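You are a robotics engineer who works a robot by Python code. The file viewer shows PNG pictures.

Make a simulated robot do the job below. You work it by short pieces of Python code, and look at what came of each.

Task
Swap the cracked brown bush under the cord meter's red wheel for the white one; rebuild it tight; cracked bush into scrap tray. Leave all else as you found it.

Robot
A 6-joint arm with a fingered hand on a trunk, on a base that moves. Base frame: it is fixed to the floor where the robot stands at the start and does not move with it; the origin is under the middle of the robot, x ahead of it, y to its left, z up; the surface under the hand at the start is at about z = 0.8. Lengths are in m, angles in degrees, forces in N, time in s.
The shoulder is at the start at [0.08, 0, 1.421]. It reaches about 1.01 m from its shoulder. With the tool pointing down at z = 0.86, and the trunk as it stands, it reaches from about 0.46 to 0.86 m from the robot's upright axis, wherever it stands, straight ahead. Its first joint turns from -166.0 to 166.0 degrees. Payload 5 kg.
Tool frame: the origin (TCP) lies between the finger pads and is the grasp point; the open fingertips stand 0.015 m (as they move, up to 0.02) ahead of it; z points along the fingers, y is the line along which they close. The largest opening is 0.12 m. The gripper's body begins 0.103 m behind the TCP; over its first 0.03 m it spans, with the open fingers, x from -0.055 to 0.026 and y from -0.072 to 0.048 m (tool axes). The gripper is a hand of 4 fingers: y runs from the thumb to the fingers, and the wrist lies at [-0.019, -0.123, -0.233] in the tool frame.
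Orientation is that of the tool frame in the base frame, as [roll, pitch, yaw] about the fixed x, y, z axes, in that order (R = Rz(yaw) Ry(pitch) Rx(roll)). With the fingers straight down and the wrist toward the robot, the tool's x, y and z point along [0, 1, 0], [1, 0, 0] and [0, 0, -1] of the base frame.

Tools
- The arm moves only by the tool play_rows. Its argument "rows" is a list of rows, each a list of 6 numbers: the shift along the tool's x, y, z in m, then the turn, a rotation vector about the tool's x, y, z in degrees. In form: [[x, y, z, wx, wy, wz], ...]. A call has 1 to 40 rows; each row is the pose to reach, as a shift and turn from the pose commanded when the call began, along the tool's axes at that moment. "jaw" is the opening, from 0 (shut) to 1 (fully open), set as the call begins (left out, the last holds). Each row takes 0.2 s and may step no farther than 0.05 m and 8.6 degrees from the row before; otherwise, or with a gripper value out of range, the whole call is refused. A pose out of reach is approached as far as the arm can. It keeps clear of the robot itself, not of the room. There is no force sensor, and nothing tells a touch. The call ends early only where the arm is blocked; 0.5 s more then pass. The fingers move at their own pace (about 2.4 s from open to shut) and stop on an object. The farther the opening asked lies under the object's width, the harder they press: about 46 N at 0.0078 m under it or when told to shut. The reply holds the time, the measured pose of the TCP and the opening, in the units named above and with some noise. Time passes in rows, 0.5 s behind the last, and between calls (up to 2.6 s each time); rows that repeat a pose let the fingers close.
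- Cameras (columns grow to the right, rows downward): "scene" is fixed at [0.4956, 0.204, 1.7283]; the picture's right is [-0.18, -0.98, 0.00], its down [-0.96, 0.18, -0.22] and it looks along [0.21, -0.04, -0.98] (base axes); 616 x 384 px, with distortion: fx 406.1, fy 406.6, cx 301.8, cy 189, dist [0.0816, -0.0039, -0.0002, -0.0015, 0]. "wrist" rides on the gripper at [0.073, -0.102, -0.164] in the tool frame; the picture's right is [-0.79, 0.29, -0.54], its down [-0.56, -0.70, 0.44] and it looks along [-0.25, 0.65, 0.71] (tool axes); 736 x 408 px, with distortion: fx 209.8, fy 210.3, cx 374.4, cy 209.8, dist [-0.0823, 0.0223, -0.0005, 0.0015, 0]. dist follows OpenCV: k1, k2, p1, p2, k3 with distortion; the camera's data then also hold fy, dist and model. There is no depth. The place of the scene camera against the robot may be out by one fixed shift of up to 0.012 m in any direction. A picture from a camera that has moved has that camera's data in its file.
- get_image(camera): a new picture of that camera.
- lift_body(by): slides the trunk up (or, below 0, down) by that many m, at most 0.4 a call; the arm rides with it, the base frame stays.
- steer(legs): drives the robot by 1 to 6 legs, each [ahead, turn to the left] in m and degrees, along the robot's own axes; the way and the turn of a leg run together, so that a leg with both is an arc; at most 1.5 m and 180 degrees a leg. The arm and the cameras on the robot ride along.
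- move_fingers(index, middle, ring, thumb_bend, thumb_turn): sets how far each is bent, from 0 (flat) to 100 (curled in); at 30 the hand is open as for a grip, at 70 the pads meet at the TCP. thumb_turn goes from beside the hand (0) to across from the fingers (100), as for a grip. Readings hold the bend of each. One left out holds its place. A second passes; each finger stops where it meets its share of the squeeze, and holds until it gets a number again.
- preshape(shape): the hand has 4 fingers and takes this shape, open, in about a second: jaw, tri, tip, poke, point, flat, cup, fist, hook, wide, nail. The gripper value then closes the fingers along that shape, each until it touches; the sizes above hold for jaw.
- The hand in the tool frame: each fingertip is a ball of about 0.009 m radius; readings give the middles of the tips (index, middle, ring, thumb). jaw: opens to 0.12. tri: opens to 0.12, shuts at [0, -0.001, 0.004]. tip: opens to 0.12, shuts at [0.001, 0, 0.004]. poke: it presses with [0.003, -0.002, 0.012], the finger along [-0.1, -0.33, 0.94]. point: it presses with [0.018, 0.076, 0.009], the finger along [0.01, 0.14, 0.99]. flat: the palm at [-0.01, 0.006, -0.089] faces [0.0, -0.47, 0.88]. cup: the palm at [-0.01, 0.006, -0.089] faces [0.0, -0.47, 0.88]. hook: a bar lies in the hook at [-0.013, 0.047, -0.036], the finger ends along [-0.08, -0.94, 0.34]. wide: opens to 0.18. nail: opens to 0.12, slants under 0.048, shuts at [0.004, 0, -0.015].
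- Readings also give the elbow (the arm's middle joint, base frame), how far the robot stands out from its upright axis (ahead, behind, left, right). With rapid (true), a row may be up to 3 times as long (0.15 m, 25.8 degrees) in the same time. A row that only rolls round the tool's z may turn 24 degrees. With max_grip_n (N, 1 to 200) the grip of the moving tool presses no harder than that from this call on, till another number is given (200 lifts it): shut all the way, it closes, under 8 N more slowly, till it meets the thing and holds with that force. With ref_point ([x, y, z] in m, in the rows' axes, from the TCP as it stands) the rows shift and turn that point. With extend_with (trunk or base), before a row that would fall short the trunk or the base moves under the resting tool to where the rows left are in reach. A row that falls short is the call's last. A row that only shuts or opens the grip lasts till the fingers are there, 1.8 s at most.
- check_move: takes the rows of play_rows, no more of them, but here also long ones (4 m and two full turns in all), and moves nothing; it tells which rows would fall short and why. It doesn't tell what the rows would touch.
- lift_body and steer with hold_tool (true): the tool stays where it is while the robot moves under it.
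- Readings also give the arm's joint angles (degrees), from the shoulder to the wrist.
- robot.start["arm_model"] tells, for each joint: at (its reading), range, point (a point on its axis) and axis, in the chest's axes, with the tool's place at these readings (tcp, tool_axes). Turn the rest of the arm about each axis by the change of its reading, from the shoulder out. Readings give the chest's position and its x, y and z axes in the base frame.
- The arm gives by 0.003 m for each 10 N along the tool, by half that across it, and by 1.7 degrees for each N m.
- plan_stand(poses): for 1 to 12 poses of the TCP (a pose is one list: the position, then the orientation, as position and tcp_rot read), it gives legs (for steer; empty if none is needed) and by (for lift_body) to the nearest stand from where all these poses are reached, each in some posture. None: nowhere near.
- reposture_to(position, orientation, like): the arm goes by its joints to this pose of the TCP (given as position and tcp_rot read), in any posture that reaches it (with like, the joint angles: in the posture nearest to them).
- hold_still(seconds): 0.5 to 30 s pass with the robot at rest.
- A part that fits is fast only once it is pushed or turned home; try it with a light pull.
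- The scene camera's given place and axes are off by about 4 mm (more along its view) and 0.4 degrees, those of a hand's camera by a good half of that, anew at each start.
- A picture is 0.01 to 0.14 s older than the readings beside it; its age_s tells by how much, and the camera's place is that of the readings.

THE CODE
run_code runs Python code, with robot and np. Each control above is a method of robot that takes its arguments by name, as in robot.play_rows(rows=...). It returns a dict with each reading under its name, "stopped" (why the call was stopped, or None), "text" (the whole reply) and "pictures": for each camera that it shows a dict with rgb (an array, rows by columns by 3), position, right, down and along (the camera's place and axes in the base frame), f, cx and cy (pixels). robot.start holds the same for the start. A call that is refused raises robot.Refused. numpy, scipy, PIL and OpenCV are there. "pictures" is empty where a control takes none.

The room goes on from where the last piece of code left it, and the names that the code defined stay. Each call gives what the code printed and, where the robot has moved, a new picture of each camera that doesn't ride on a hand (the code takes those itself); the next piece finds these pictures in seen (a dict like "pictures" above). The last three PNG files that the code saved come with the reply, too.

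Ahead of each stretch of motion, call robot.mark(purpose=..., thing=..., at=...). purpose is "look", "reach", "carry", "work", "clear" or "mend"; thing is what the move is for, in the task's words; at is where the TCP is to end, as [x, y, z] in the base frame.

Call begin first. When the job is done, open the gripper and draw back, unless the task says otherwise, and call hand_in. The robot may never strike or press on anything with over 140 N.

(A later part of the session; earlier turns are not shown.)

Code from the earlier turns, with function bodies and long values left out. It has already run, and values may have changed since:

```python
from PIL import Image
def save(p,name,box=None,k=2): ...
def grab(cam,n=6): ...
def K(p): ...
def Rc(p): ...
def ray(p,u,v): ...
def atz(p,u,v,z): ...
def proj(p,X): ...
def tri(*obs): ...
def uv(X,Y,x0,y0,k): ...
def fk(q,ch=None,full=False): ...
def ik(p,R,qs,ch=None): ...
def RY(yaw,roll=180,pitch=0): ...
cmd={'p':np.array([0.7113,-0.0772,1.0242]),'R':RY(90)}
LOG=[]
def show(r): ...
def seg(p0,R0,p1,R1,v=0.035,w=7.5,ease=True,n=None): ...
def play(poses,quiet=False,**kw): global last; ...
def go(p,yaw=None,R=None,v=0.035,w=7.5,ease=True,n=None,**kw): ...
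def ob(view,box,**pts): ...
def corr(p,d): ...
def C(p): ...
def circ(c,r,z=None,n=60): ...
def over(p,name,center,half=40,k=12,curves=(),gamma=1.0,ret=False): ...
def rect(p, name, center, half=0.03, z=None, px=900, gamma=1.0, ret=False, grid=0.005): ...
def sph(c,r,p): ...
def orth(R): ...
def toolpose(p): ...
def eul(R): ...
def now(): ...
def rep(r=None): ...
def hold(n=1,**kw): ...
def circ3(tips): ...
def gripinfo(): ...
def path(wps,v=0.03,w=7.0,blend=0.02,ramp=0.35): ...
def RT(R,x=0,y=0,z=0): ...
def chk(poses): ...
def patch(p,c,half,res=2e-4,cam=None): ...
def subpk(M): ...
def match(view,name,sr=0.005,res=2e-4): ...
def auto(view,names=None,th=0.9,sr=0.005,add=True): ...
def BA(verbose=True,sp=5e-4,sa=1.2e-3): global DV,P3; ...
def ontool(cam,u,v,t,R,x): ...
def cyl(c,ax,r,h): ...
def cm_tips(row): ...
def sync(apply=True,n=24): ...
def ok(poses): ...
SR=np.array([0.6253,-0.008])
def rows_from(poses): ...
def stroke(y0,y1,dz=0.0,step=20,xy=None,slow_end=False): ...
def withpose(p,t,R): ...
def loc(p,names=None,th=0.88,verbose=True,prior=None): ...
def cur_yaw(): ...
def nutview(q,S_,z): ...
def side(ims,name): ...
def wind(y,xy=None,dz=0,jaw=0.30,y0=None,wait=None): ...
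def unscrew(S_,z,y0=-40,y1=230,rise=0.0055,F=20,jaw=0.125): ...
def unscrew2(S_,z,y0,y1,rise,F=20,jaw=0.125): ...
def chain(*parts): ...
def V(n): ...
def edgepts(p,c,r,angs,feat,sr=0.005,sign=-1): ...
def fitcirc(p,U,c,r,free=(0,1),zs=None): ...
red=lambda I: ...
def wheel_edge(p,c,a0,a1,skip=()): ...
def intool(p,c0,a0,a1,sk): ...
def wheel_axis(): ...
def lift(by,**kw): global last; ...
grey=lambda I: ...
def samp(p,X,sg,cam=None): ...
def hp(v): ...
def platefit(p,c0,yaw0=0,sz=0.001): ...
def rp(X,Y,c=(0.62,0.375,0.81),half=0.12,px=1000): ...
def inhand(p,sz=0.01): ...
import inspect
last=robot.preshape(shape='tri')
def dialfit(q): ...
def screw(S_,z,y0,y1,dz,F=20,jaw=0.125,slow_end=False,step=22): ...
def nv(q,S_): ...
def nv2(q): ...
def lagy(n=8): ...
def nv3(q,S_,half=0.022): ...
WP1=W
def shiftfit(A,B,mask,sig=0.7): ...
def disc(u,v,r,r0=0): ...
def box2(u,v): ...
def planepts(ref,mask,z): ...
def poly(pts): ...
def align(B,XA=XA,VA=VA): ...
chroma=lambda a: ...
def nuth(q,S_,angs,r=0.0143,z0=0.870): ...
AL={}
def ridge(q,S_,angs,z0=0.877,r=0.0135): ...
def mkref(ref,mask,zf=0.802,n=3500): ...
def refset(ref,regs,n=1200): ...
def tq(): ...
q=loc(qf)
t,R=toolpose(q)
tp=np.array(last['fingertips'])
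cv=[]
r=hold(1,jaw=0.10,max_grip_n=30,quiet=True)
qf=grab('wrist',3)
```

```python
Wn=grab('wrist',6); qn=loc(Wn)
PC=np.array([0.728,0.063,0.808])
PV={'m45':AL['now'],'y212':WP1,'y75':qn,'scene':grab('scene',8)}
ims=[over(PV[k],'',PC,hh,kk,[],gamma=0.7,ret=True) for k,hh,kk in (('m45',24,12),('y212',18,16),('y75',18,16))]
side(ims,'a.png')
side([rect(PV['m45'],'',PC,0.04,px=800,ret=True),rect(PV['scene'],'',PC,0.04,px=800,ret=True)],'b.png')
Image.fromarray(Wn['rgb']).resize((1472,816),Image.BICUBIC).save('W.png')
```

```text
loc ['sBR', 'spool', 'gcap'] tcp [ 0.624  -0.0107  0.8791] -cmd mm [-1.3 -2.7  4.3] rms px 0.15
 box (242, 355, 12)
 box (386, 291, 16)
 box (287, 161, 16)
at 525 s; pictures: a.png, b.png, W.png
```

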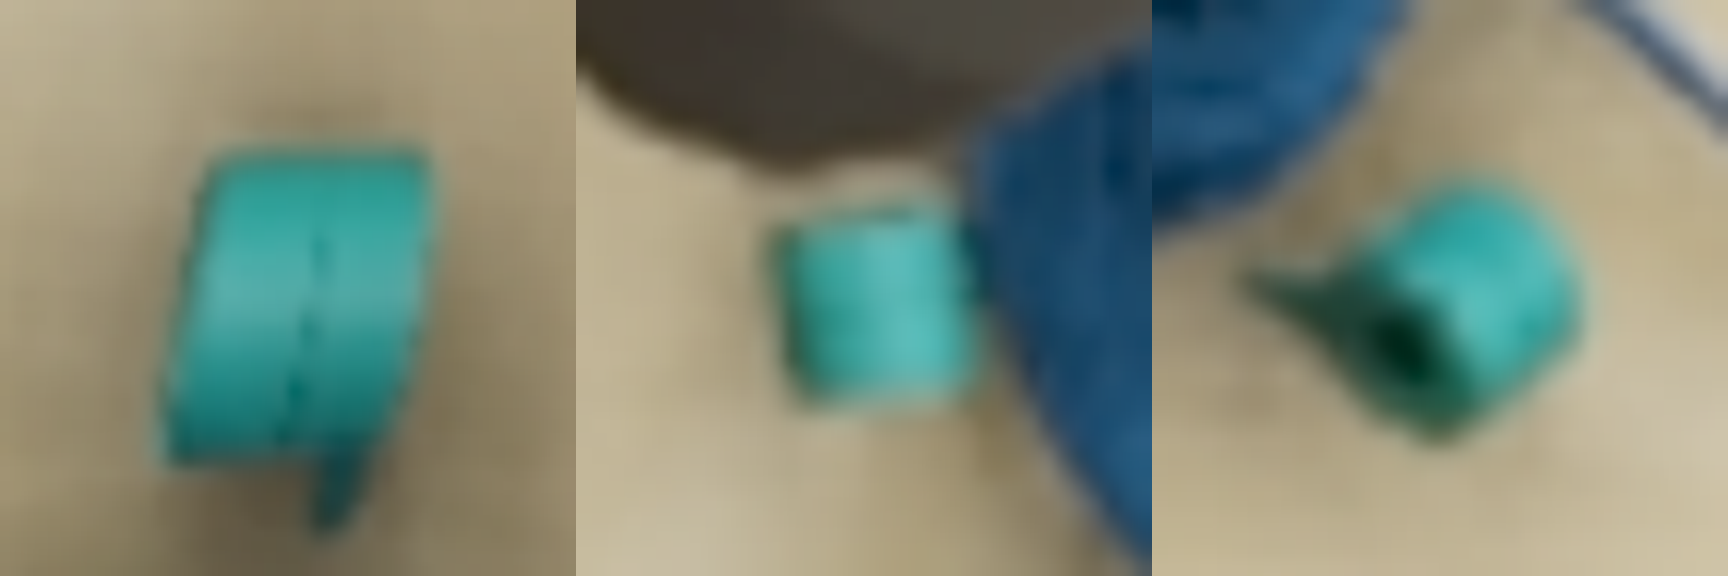

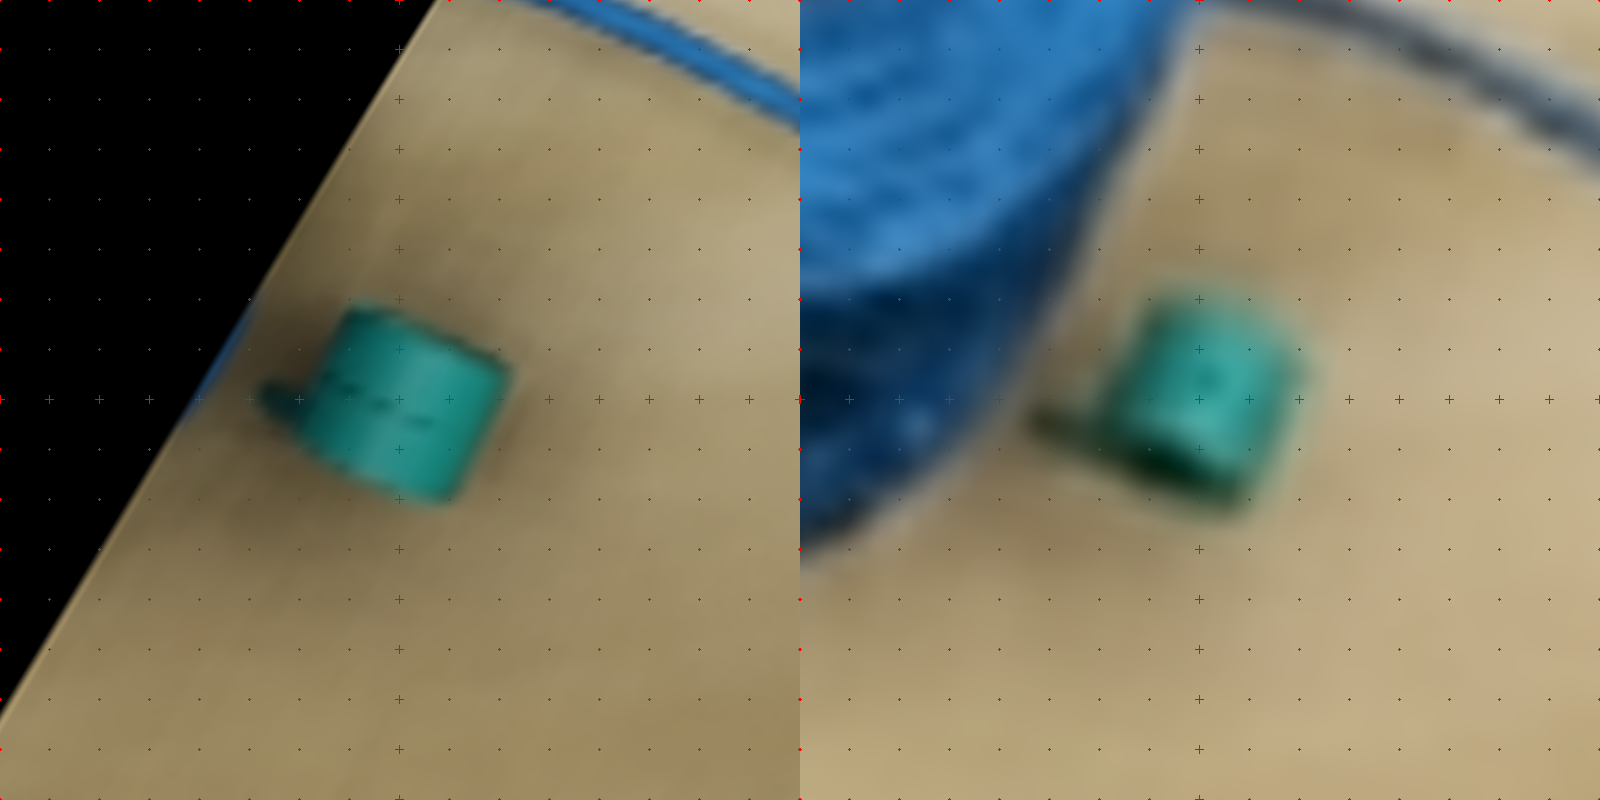

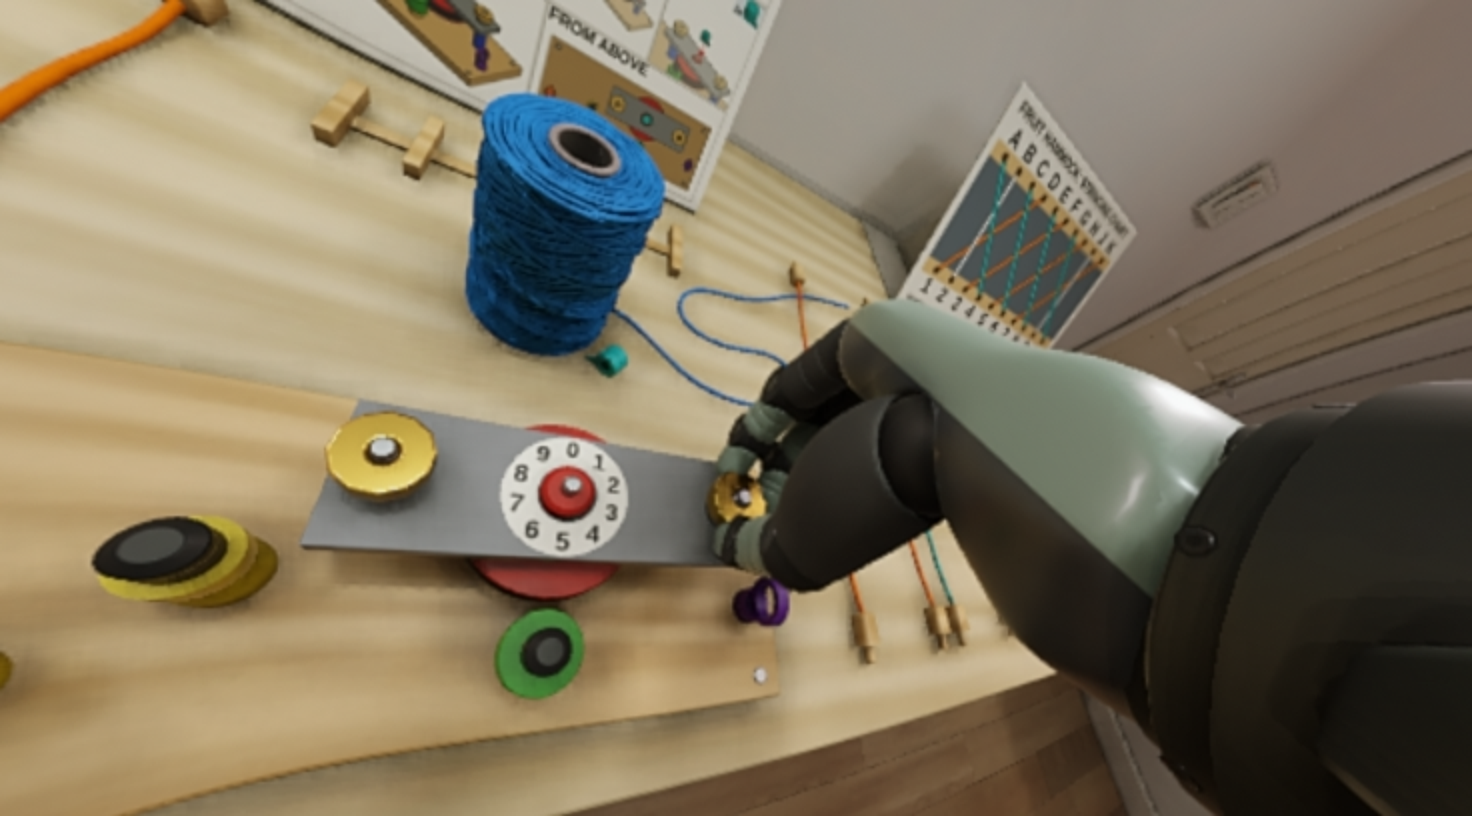

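```python
for p_,R_,r_ in LOG:
    if r_['clock']<35.5: print(r_['clock'],r_['shape'],np.round(p_,4),np.round(eul(R_),0),r_['position'],r_['gripper_width'],(np.array(r_['fingertips'])[[0,1,3]]*1e3).round(1).tolist())
names=[k for k in ('W1','W2','W3','W4','W5','W6','W7','W8','W9','W10','W11') if k in globals()]
for k in names: t,R=toolpose(globals()[k]); print(k,t,np.round(eul(R)))
ims=[over(globals()[k],'',(373,248),36,5,[],gamma=0.7,ret=True) for k in names]
o_=Image.new('RGB',(1800,1080))
for i,im in enumerate(ims): o_.paste(im,((i%5)*360,(i//5)*360))
o_.save('a.png')
```

```text
2.8 tri [0.613 0.062 0.975] [-180.    0.  102.] [0.6126, 0.061, 0.9762] 0.0523 [[11.1, 35.6, 5.3], [-10.9, 35.5, 4.3], [-0.1, -35.8, 4.4]]
4.4 tri [0.6133 0.0682 0.88  ] [-180.    0.  102.] [0.6124, 0.0678, 0.8783] 0.044 [[10.6, 32.0, 5.5], [-11.7, 32.2, 3.8], [-0.3, -32.4, 4.4]]
7.5 tri [0.6133 0.0682 0.88  ] [-180.    0.  102.] [0.6122, 0.0679, 0.8799] 0.0037 [[12.3, 5.6, 5.3], [-12.0, 10.6, 6.2], [0.4, -19.1, 4.1]]
9.7 tri [0.6133 0.0682 0.915 ] [-180.    0.  102.] [0.6119, 0.0699, 0.9155] 0.0 [[7.8, -10.2, 0.2], [-10.1, 14.7, 6.4], [-2.9, -8.4, 1.3]]
14.0 tri [0.68 0.39 0.85] [180.  28. 110.] [0.6784, 0.3898, 0.8509] 0.0 [[8.8, -4.1, 0.6], [-10.4, 6.4, 4.4], [-1.9, 1.1, -1.0]]
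18.0 tip [0.6179 0.1085 0.9075] [180. -26. 130.] [0.6177, 0.1084, 0.9084] 0.0392 [[0.2, 29.4, 5.0], [-10.7, -5.0, -54.8], [-0.4, -30.1, 4.3]]
19.2 tip [0.6179 0.1077 0.8773] [180. -26. 130.] [0.618, 0.1064, 0.88] 0.0405 [[1.3, 29.7, 4.9], [-10.9, -4.4, -55.4], [0.1, -31.0, 4.2]]
23.4 tip [0.6179 0.1077 0.8773] [180. -26. 130.] [0.6196, 0.106, 0.8802] 0.0004 [[2.3, 10.4, 5.5], [-10.9, -4.2, -55.0], [-1.8, -14.0, 4.3]]
24.8 tip [0.6199 0.1057 0.8993] [180. -26. 130.] [0.6205, 0.1063, 0.9005] 0.0004 [[2.3, 8.2, 5.9], [-10.5, -4.2, -67.8], [-1.8, -14.0, 4.3]]
28.7 tip [0.6878 0.2813 0.8301] [180.  48. 110.] [0.6875, 0.2825, 0.831] 0.0004 [[4.4, 4.1, 4.6], [-12.1, -3.1, -70.2], [0.5, -10.3, 3.4]]
35.3 tri [0.601  0.1299 0.905 ] [180.   0. -25.] [0.6145, 0.1518, 0.9233] 0.035 [[11.1, 26.9, 5.3], [-11.0, 26.9, 5.0], [-0.2, -29.2, 4.1]]
W1 [0.6122 0.0614 0.9744] [-180.    0.  102.]
W2 [0.6134 0.0697 0.8785] [-180.    0.  102.]
W3 [0.6137 0.0687 0.8798] [-180.    0.  102.]
W4 [0.6127 0.0701 0.915 ] [-180.    0.  102.]
W5 [0.6781 0.3913 0.8505] [-180.   28.  110.]
W6 [0.6784 0.3913 0.8503] [-180.   28.  110.]
W7 [0.6181 0.109  0.9072] [180. -26. 130.]
W8 [0.6191 0.1082 0.8779] [-180.  -26.  130.]
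W9 [0.6192 0.1081 0.8793] [180. -26. 130.]
W10 [0.6207 0.108  0.8992] [-180.  -26.  130.]
W11 [0.6876 0.2846 0.8302] [-180.   48.  110.]
 box (337, 212, 5)
 box (337, 212, 5)
 box (337, 212, 5)
 box (337, 212, 5)
 box (337, 212, 5)
 box (337, 212, 5)
 box (337, 212, 5)
 box (337, 212, 5)
 box (337, 212, 5)
 box (337, 212, 5)
 box (337, 212, 5)
at 525 s; pictures: a.png
```

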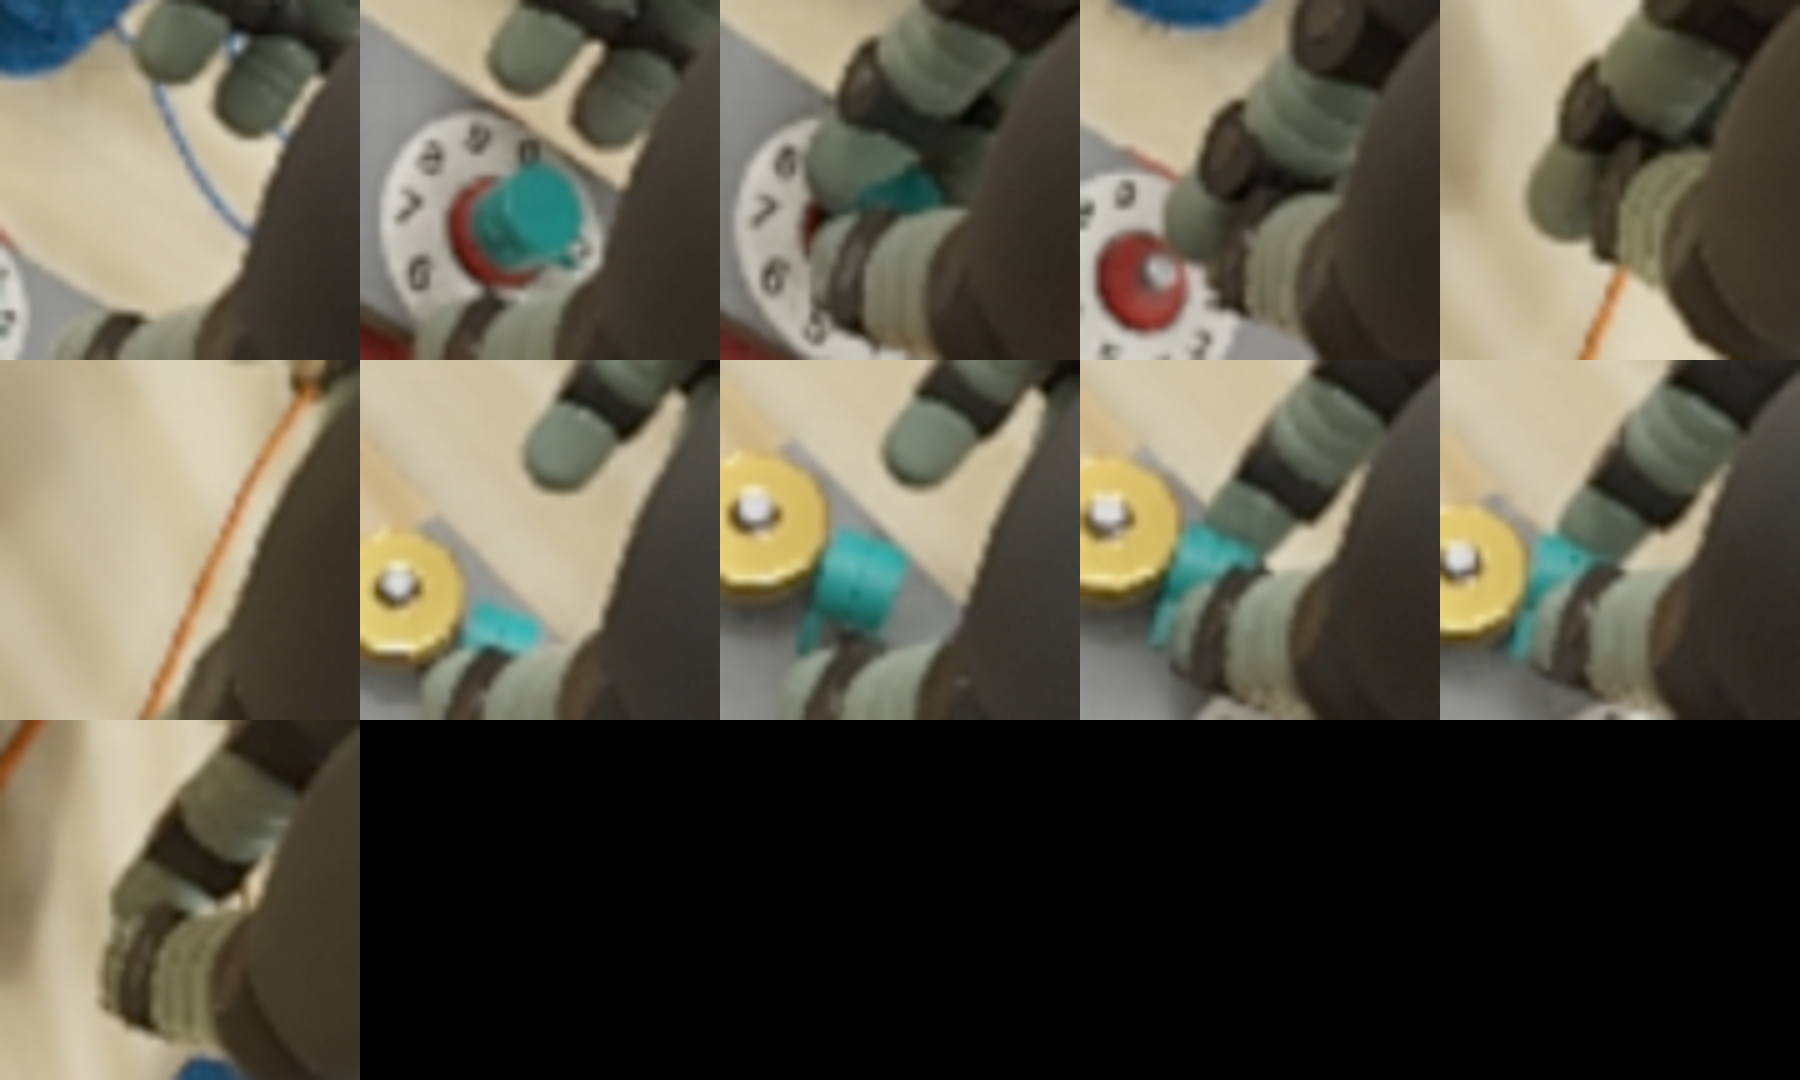

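```python
robot.mark(purpose='clear',thing='right nut',at=[float(SR[0]),float(SR[1]),0.915])
r=play([(cmd['p']+[0,0,0.003],cmd['R'])],jaw=0.32,quiet=True); 
r=play([(cmd['p'].copy(),cmd['R'])]*1,quiet=True) if r['gripper_width']<0.03 else r
print(r['gripper_width'])
ps=path([(np.r_[SR,0.90],RY(74)),((0.635,-0.008,0.925),RY(72,pitch=-4))],v=0.03,blend=0.015); assert ok(ps); play(ps,quiet=True)
PC=np.array([0.7275,0.0624,0.8082]); RP1=RY(66,pitch=-15)
bt=np.array([0.001,-0.0005,0.0047])
pP1=np.r_[PC[:2],0.8108]-RP1@bt; print(pP1)
robot.mark(purpose='reach',thing='pointer',at=[float(v) for v in pP1])
last=robot.preshape(shape='tip'); show(last)
zt=RP1[:,2]
ps=path([(pP1-0.115*zt+[-0.02,0,0],RP1),(pP1-0.06*zt,RP1),(pP1-0.022*zt,RP1)],v=0.018,blend=0.02)
print(len(ps)); assert ok(ps); play(ps,jaw=0.24,max_grip_n=3)
W=grab('wrist',5); q=loc(W); t,R=toolpose(q); rep()
aP=np.array([np.cos(np.radians(-24)),np.sin(np.radians(-24)),0])
side([over(q,'',PC,40,10,cyl(PC,aP,0.0085,0.0145)+[sph(pP1+RP1@np.array(last['fingertips'][i]),0.009,q) for i in (0,3)],gamma=0.7,ret=True),over(q,'',PC,40,10,[],gamma=0.7,ret=True)],'a.png')
Image.fromarray(W['rgb']).resize((1472,816),Image.BICUBIC).save('W.png')
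```

```text
0.0401
[0.7271 0.0602 0.8151]
t 528.8 stop None pos [0.6354, -0.0082, 0.9242] rot [179.8, -3.8, 72.0] w 0.1155 bend [30.0, 91.0, 95.0, 33.0, 97.0] 
  tips [[0.0015, 0.0686, 0.0025], [-0.0115, -0.0043, -0.0524], [-0.0333, -0.0071, -0.0654], [0.0005, -0.0696, 0.0038]] 
  q [0.4, 7.3, 0.0, 98.7, -8.1, -69.6, 19.2] chest [0.0008, 0.0001, 1.4975] cmd [ 0.635 -0.008  0.925]
13
t 531.9 stop None pos [0.7252, 0.055, 0.8382] rot [-179.9, -14.8, 66.3] w 0.0313 bend [60.0, 93.0, 95.0, 59.0, 100.0] 
  tips [[0.0001, 0.0244, 0.0051], [-0.0123, -0.0041, -0.0551], [-0.0333, -0.0071, -0.0654], [0.0004, -0.0247, 0.003]] 
  q [-3.6, 18.7, 0.0, 66.6, -7.6, -46.4, 35.7] chest [0.0007, 0.0002, 1.4975] cmd [0.7248 0.055  0.8363]
loc ['spool'] tcp [0.7271 0.055  0.8356] -cmd mm [ 2.3  0.  -0.8] rms px 0.02
  camTCP [0.7271 0.0557 0.8356] [-179.93  -14.77   66.35] err mm [ 2.4  0.7 -0.7]
 box (318, 220, 10)
 box (318, 220, 10)
at 532 s; pictures: scene, a.png, W.png
```

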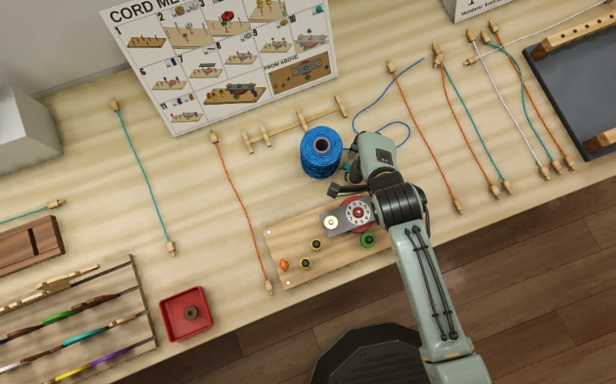

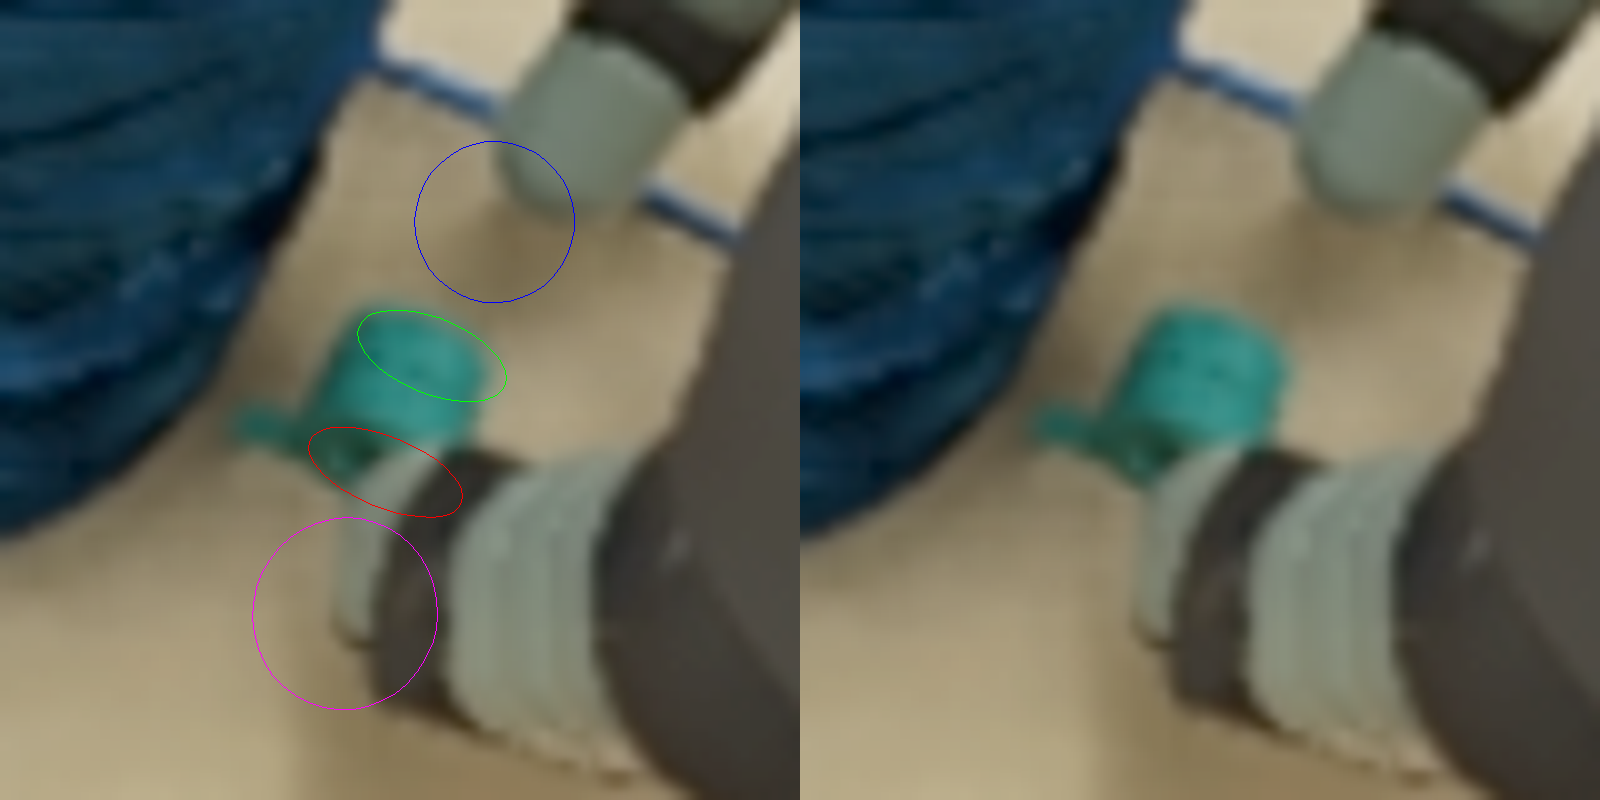

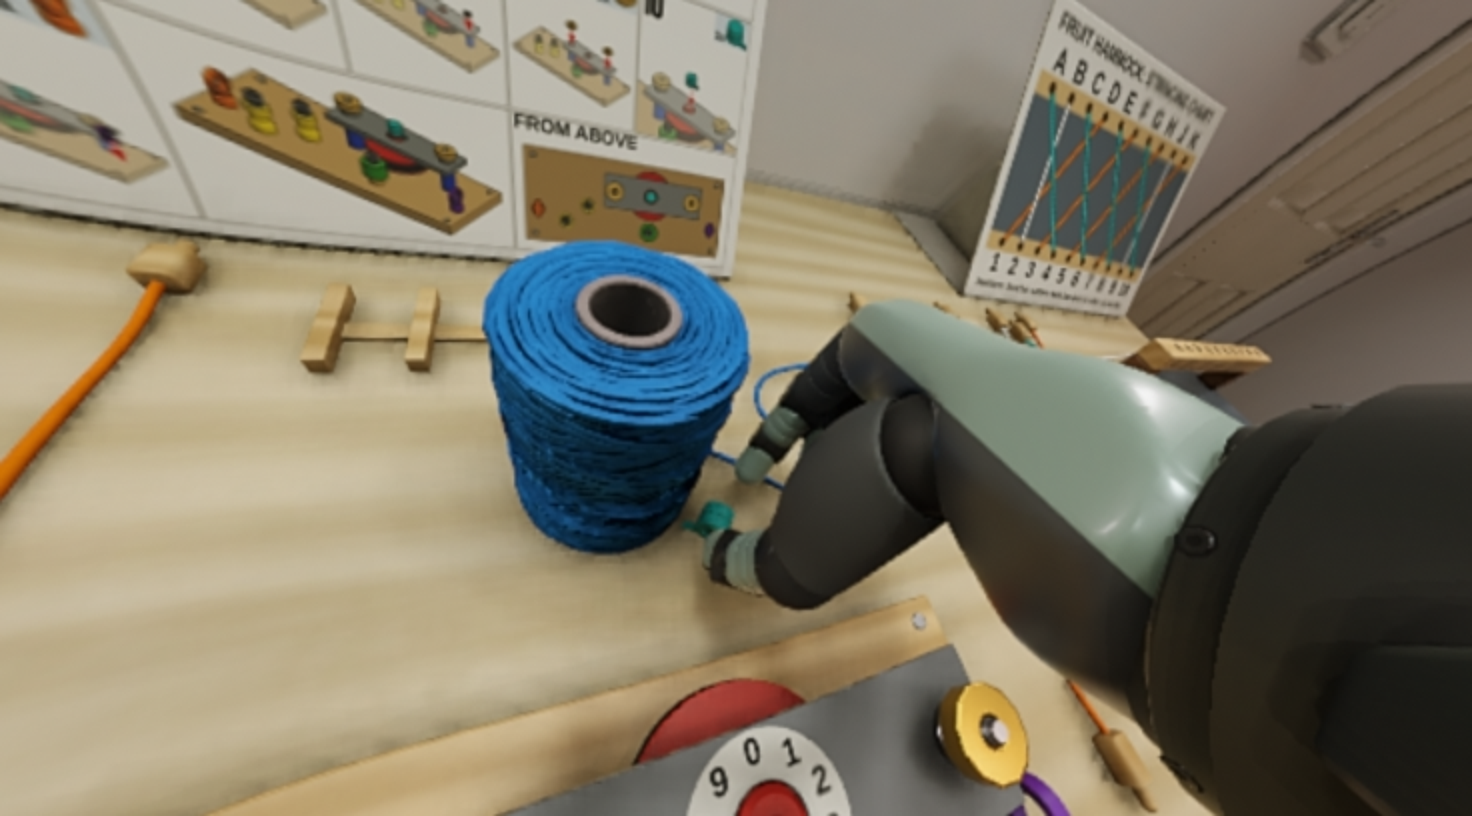

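```python
go([0.7256,0.0615,0.8152],n=4); rep()
r=hold(1,jaw=0.088,max_grip_n=3); rep()
W=grab('wrist',5); q=W; t,R=toolpose(q)
def pview(q,name='a.png',c=None,ax=None):
    t,R=toolpose(q); cv=[sph(t+R@np.array(last['fingertips'][i]),0.009,q) for i in (0,3)]
    if c is not None: cv=cyl(t+R@np.array(c),R@np.array(ax),0.008,0.0145)+cv
    side([over(q,'',(370,252),36,12,cv,gamma=0.7,ret=True),over(q,'',(370,252),36,12,[],gamma=0.7,ret=True)],name)
pview(q,c=(0.0005,0,0.007),ax=(0,1,0))
```

```text
t 533.1 stop None pos [0.7254, 0.0612, 0.8155] rot [-179.9, -14.8, 66.3] w 0.0313 bend [60.0, 93.0, 95.0, 59.0, 100.0] 
  tips [[0.0001, 0.0244, 0.0051], [-0.0123, -0.0041, -0.0551], [-0.0333, -0.0071, -0.0654], [0.0004, -0.0247, 0.003]] 
  q [-4.3, 19.7, 0.0, 61.3, -8.8, -42.4, 37.5] chest [0.0008, 0.0002, 1.4975] cmd [0.7256 0.0615 0.8152]
  camTCP [0.727  0.0606 0.8146] [-179.8   -14.67   66.31] err mm [ 1.4 -0.9 -0.6]
t 534.6 stop None pos [0.7252, 0.0612, 0.8156] rot [-179.9, -14.7, 66.1] w 0.0134 bend [66.0, 96.0, 97.0, 65.0, 100.0] 
  tips [[0.0025, 0.0135, 0.0054], [-0.0106, -0.0042, -0.0602], [-0.0332, -0.0083, -0.0687], [-0.0007, -0.0156, 0.003]] 
  q [-4.3, 19.7, 0.0, 61.4, -8.8, -42.4, 37.5] chest [0.0007, 0.0002, 1.4975] cmd [0.7256 0.0615 0.8152]
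  camTCP [0.7268 0.0607 0.8147] [-179.8   -14.68   66.3 ] err mm [ 1.2 -0.8 -0.5]
 box (334, 216, 12)
 box (334, 216, 12)
at 535 s; pictures: scene, a.png
```

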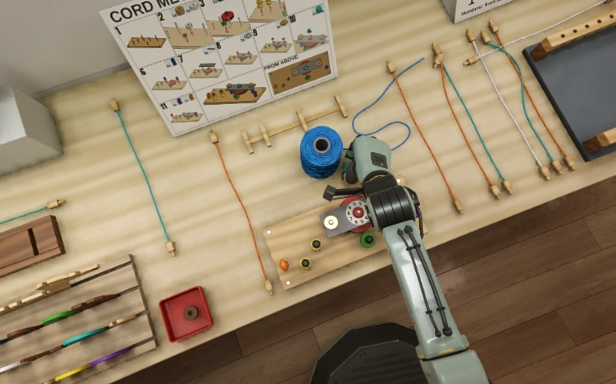

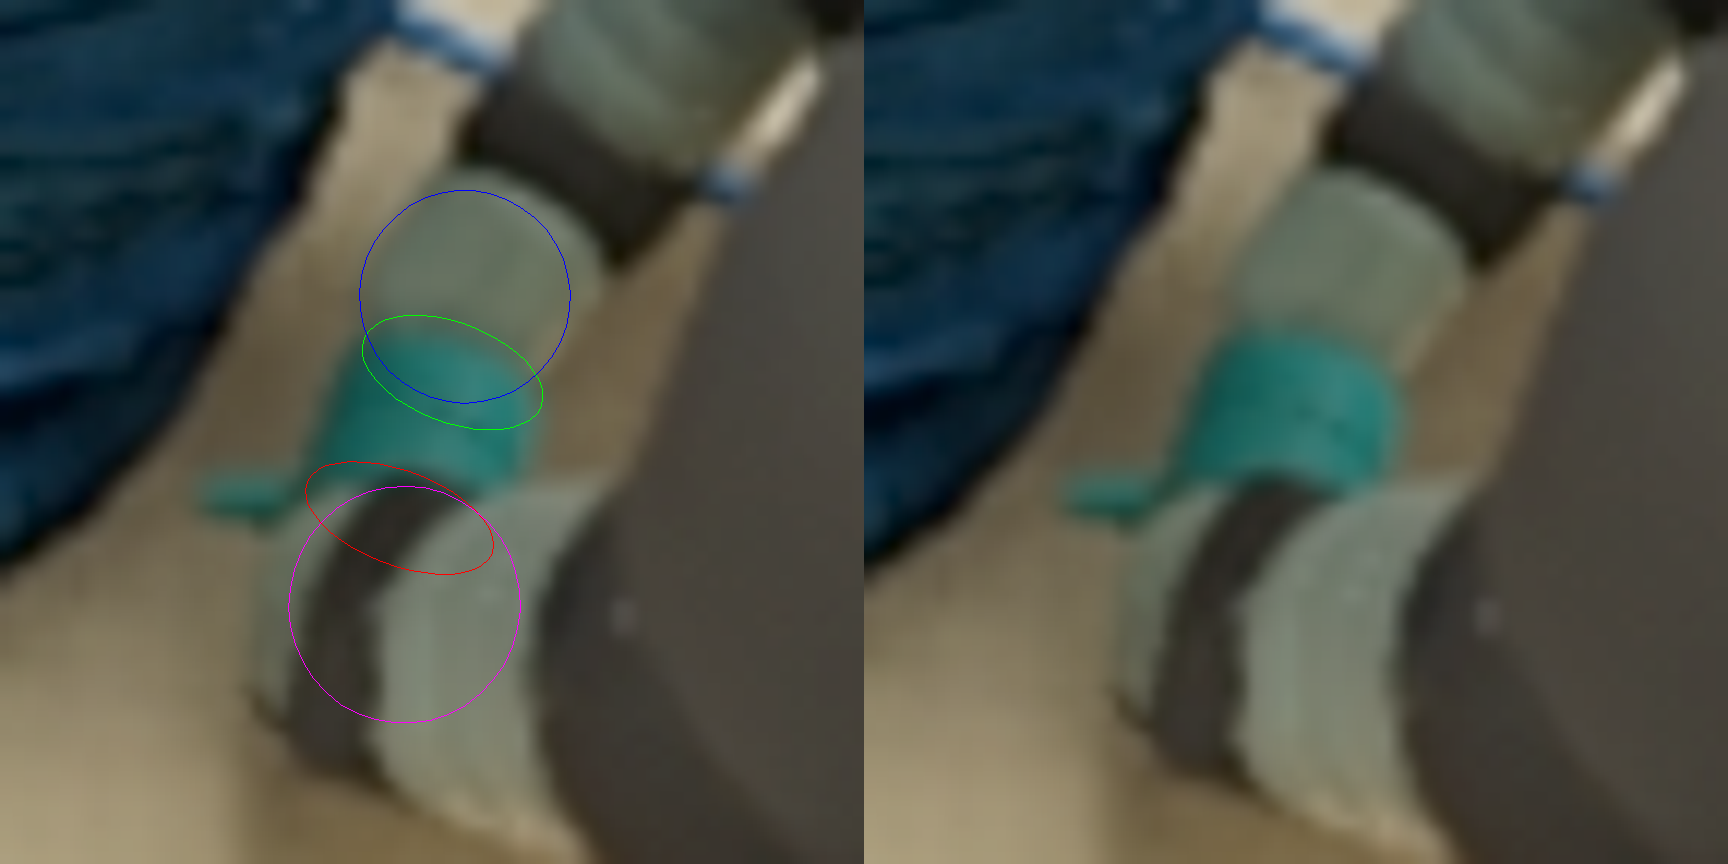

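```python
PD=np.array([0.68,0.36])
robot.mark(purpose='mend',thing='pointer to a free spot, to stand it up',at=[0.68,0.36,0.8155])
go(cmd['p']-0.025*zt,n=4)
W=grab('wrist',4); pview(W,c=(0.0005,0,0.007),ax=(0,1,0))
# reach checks for the coming steps
def posechk(p,R):
    tx=robot.check_move(rows=rows_from([(np.array(p),R)]))['text']; return tx[:160]
for p_,R_ in (((0.68,0.36,0.815),RY(30,pitch=-15)),((0.68,0.36,0.815),RY(120,pitch=-30)),((0.68,0.36,0.82),RY(120,pitch=50))):
    print(posechk(p_,R_))
S=grab('scene',4); print([np.round(atz(C(S),u/2,v/2,0.80),3) for u,v in ((345,272),(675,153),(265,510),(318,690))])
```

```text
t 535.9 stop None pos [0.7249, 0.0553, 0.8401] rot [-179.9, -14.7, 66.1] w 0.0134 bend [66.0, 96.0, 98.0, 65.0, 100.0] 
  tips [[0.0025, 0.0135, 0.0054], [-0.0107, -0.004, -0.0619], [-0.0331, -0.0073, -0.0716], [-0.0007, -0.0156, 0.003]] 
  q [-3.8, 18.3, 0.0, 67.6, -7.6, -47.2, 35.8] chest [0.0007, 0.0001, 1.4975] cmd [0.723  0.0556 0.8393]
 box (334, 216, 12)
 box (334, 216, 12)
would fall short: row 1 (row 1: the arm is stretched; short by 0.05 m and 6.0 degrees; the last pose is in reach with the trunk moved by -0.2 m; with extend_wit
would fall short: row 1 (row 1: the arm is stretched; short by 0.028 m and 5.0 degrees; the last pose is in reach with the trunk moved by -0.15 m; with extend_w
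would fall short: row 1 (row 1: the arm is stretched; short by 0.062 m and 16.0 degrees; the last pose is in reach with the trunk moved by -0.2 m; with extend_w
[array([0.877, 0.448, 0.8  ]), array([0.954, 0.035, 0.8  ]), array([0.618, 0.566, 0.8  ]), array([0.422, 0.528, 0.8  ])]
at 536 s; pictures: scene, a.png
```

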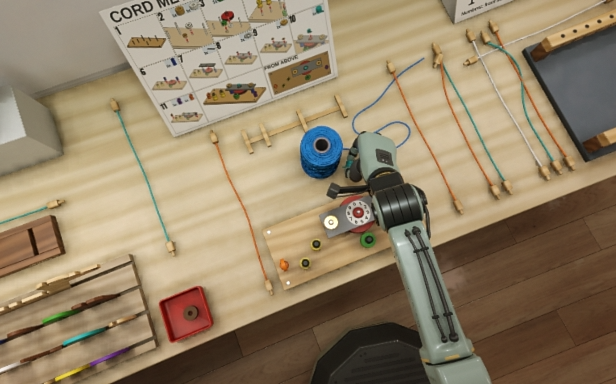

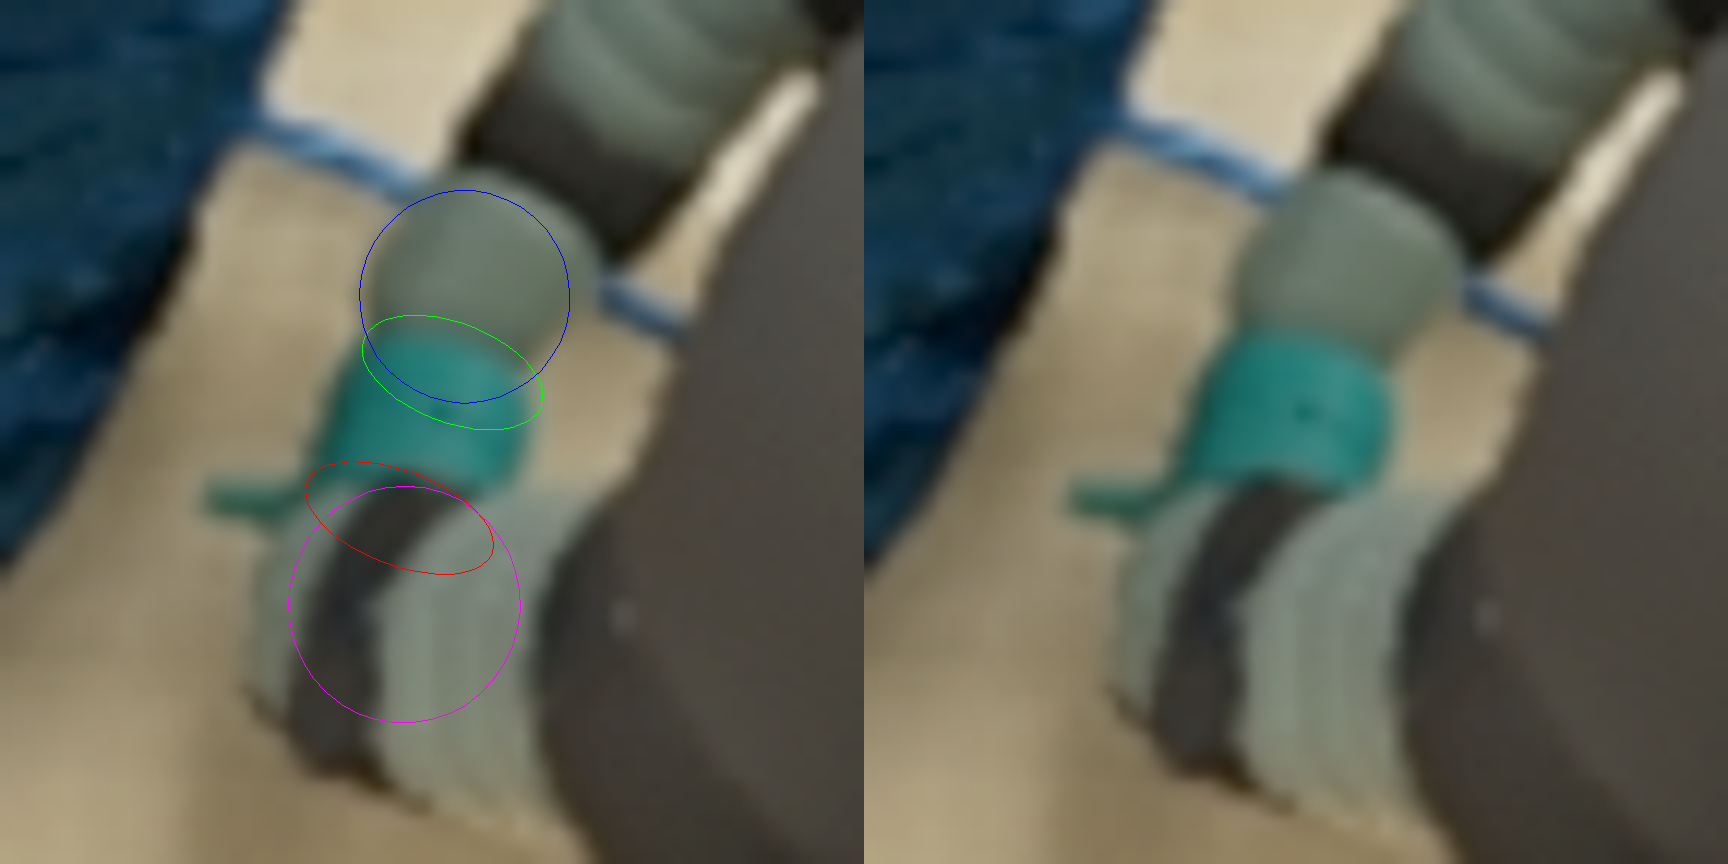

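```python
def seqchk(seq):
    tx=robot.check_move(rows=rows_from([(np.array(p,float),R) for p,R in seq]))['text']; return 'OK' if tx.startswith('every') else tx[18:150]
for P in ((0.57,0.37),(0.55,0.36),(0.60,0.36)):
  for y2 in (110,130,150):
    P_=np.array(P)
    print(P,y2,seqchk([((0.66,0.1,0.95),RY(60,pitch=-15)),(np.r_[P_,0.86],RY(y2-90,pitch=-15)),(np.r_[P_,0.815],RY(y2-90,pitch=-15)),(np.r_[P_,0.84],RY(y2-45,pitch=-20)),(np.r_[P_,0.814],RY(y2,pitch=-30)),(np.r_[P_,0.82],RY(y2,pitch=10)),(np.r_[P_,0.815],RY(y2,pitch=48))]))
```

```text
(0.57, 0.37) 110 row 7 (row 7: the arm is stretched; short by 0.002 m and 6.0 degrees; the last pose is in reach with the trunk moved by -0.15 m; wit
(0.57, 0.37) 130 OK
(0.57, 0.37) 150 OK
(0.55, 0.36) 110 OK
(0.55, 0.36) 130 OK
(0.55, 0.36) 150 OK
(0.6, 0.36) 110 row 3, 7 (row 3: the arm is stretched; short by 0.016 m and 0.0 degrees; the last pose is in reach with the trunk moved by -0.15 m; 
(0.6, 0.36) 130 OK
(0.6, 0.36) 150 row 5, 6 (row 5: the arm is stretched; short by 0.006 m and 8.0 degrees; another posture of the arm reaches the last pose; with exte
at 536 s; pictures: scene
```

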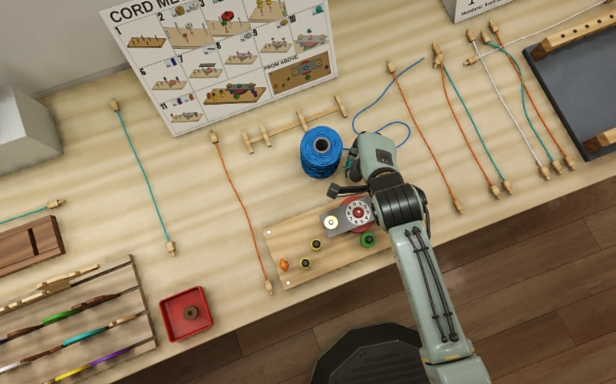

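```python
PD=np.array([0.57,0.37]); RP2=RY(40,pitch=-15)
robot.mark(purpose='mend',thing='pointer to a free spot, to stand it up',at=[0.57,0.37,0.8148])
ps=path([(pP1-0.10*zt+[-0.015,0,0],RP1),((0.655,0.07,0.945),RY(62,pitch=-15)),((0.60,0.27,0.925),RY(46,pitch=-15)),(np.r_[PD,0.87],RP2),(np.r_[PD,0.822],RP2)],v=0.028,blend=0.025)
assert ok(ps); play(ps); rep()
W=grab('wrist',4); pview(W,c=(0.0005,0,0.007),ax=(0,1,0))
```

```text
t 540.7 stop None pos [0.5693, 0.3672, 0.8225] rot [-179.7, -14.7, 40.0] w 0.015 bend [66.0, 97.0, 98.0, 65.0, 100.0] 
  tips [[0.0015, 0.0152, 0.0041], [-0.012, -0.004, -0.0636], [-0.0331, -0.0073, -0.0716], [0.0011, -0.0162, 0.0028]] 
  q [-49.5, 26.5, 0.0, 51.9, -40.2, -75.3, 114.0] chest [0.0007, 0.0004, 1.4975] cmd [0.57  0.37  0.822]
  camTCP [0.5702 0.3692 0.823 ] [-179.71  -14.51   39.97] err mm [ 0.2 -0.8  1. ]
 box (334, 216, 12)
 box (334, 216, 12)
at 541 s; pictures: scene, a.png
```

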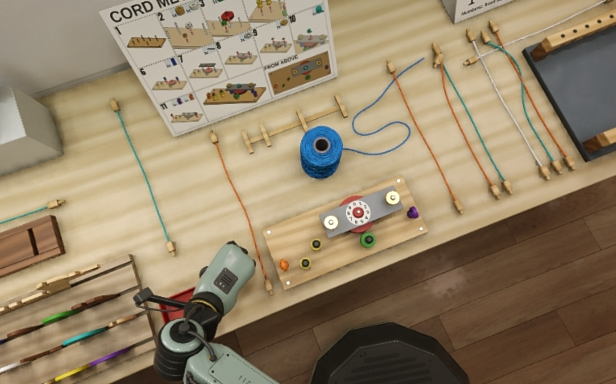

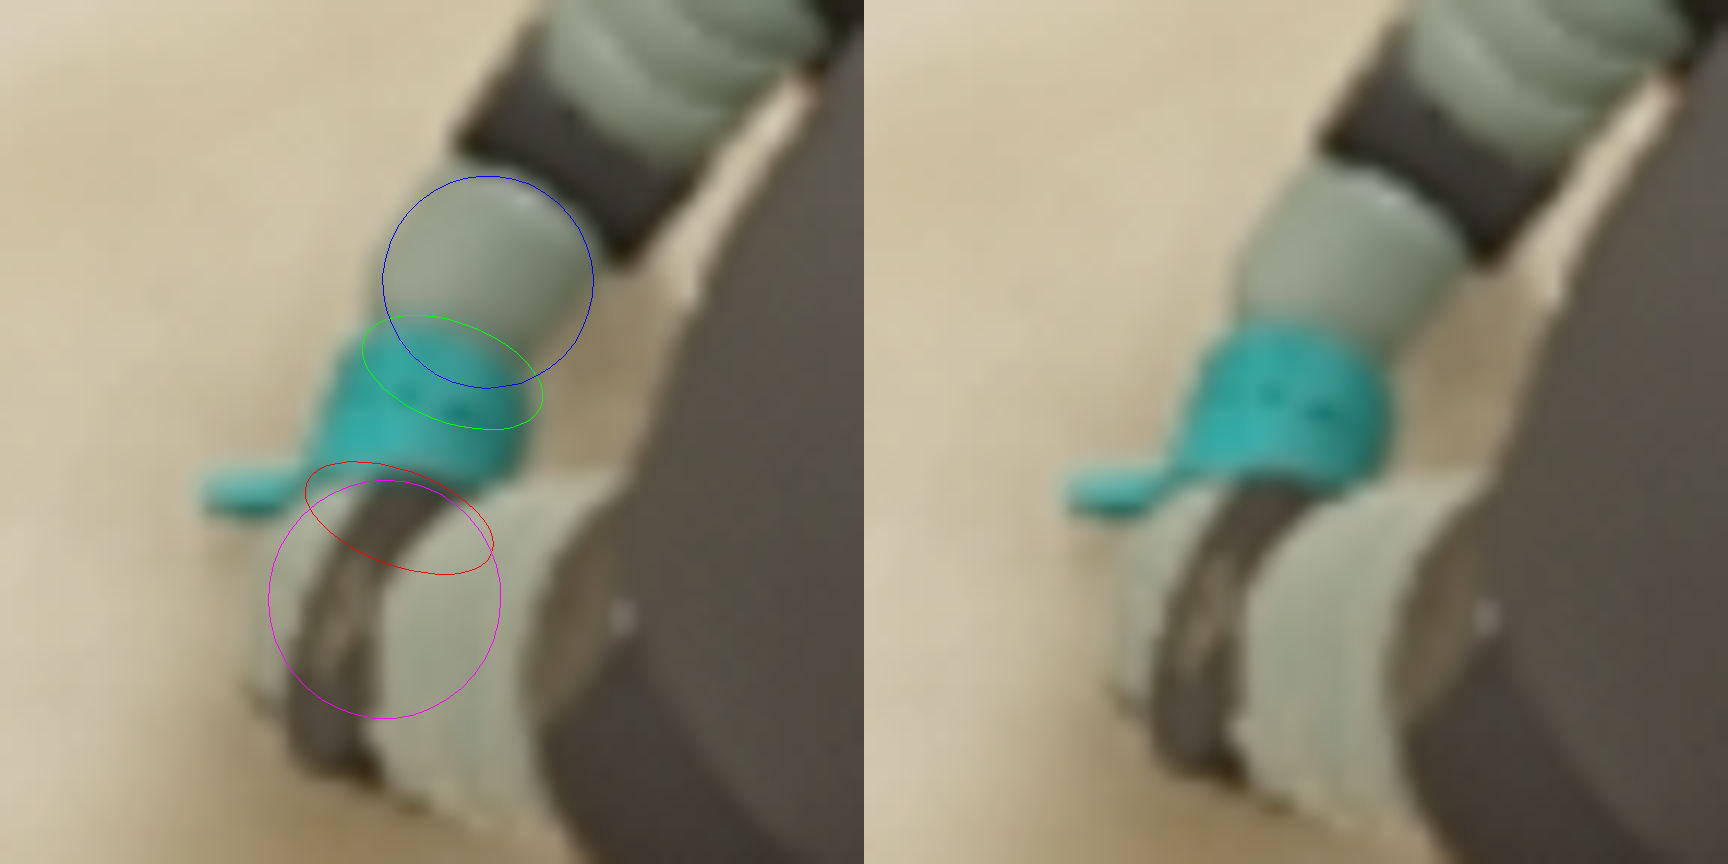

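```python
go(np.r_[PD,0.8145],n=3); rep()
r=hold(1,jaw=0.30,quiet=True); WA=grab('wrist',5); t,R=toolpose(WA); PC2=t+R@np.array([0.001,-0.001,0.007]); print(PC2)
RP3=RY(130,pitch=-32)
p3=np.r_[PC2[:2],0.8103]-RP3@bt
ps=path([(np.r_[PD,0.838],RY(44,pitch=-16)),(np.r_[p3[:2],0.845],RY(90,pitch=-24)),(p3+[0,0,0.024],RP3)],v=0.018,w=8,blend=0.01)
assert ok(ps); play(ps); rep()
WB_=grab('wrist',5); S=grab('scene',6)
a2=np.array([np.cos(np.radians(-50)),np.sin(np.radians(-50)),0]); PC2[2]=0.8075
side([over(x,'',PC2,26,11,cyl(PC2,a2,0.008,0.0145),gamma=0.7,ret=True) for x in (WA,WB_)]+[over(S,'',PC2,13,22,cyl(PC2,a2,0.008,0.0145),gamma=0.7,ret=True)],'a.png')
```

```text
t 541.6 stop None pos [0.5698, 0.3689, 0.8143] rot [-179.7, -14.6, 40.0] w 0.0153 bend [66.0, 97.0, 98.0, 65.0, 100.0] 
  tips [[0.0015, 0.0152, 0.0041], [-0.012, -0.004, -0.0636], [-0.0331, -0.0073, -0.0716], [0.0011, -0.0162, 0.0028]] 
  q [-49.5, 27.2, 0.0, 49.3, -40.5, -73.9, 115.3] chest [0.0008, 0.0004, 1.4975] cmd [0.57   0.37   0.8145]
  camTCP [0.5706 0.3689 0.8141] [-179.71  -14.58   39.89] err mm [ 0.6 -1.1 -0.4]
[0.5716 0.3717 0.8087]
t 546.8 stop None pos [0.5732, 0.369, 0.8379] rot [179.8, -31.9, 130.0] w 0.0373 bend [57.0, 93.0, 95.0, 58.0, 100.0] 
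  tips [[0.0003, 0.0272, 0.0046], [-0.0111, -0.0047, -0.0559], [-0.0323, -0.0081, -0.0656], [-0.0006, -0.0293, 0.0042]] 
  q [-20.4, 23.9, 0.0, 52.9, 47.0, -55.2, -29.1] chest [0.0008, 0.0003, 1.4975] cmd [0.5741 0.3694 0.8378]
  camTCP [0.5752 0.3705 0.8371] [179.73 -31.89 130.2 ] err mm [ 1.1  1.1 -0.7]
 box (341, 227, 11)
 box (342, 240, 11)
 box (210, 245, 22)
at 547 s; pictures: scene, a.png
```

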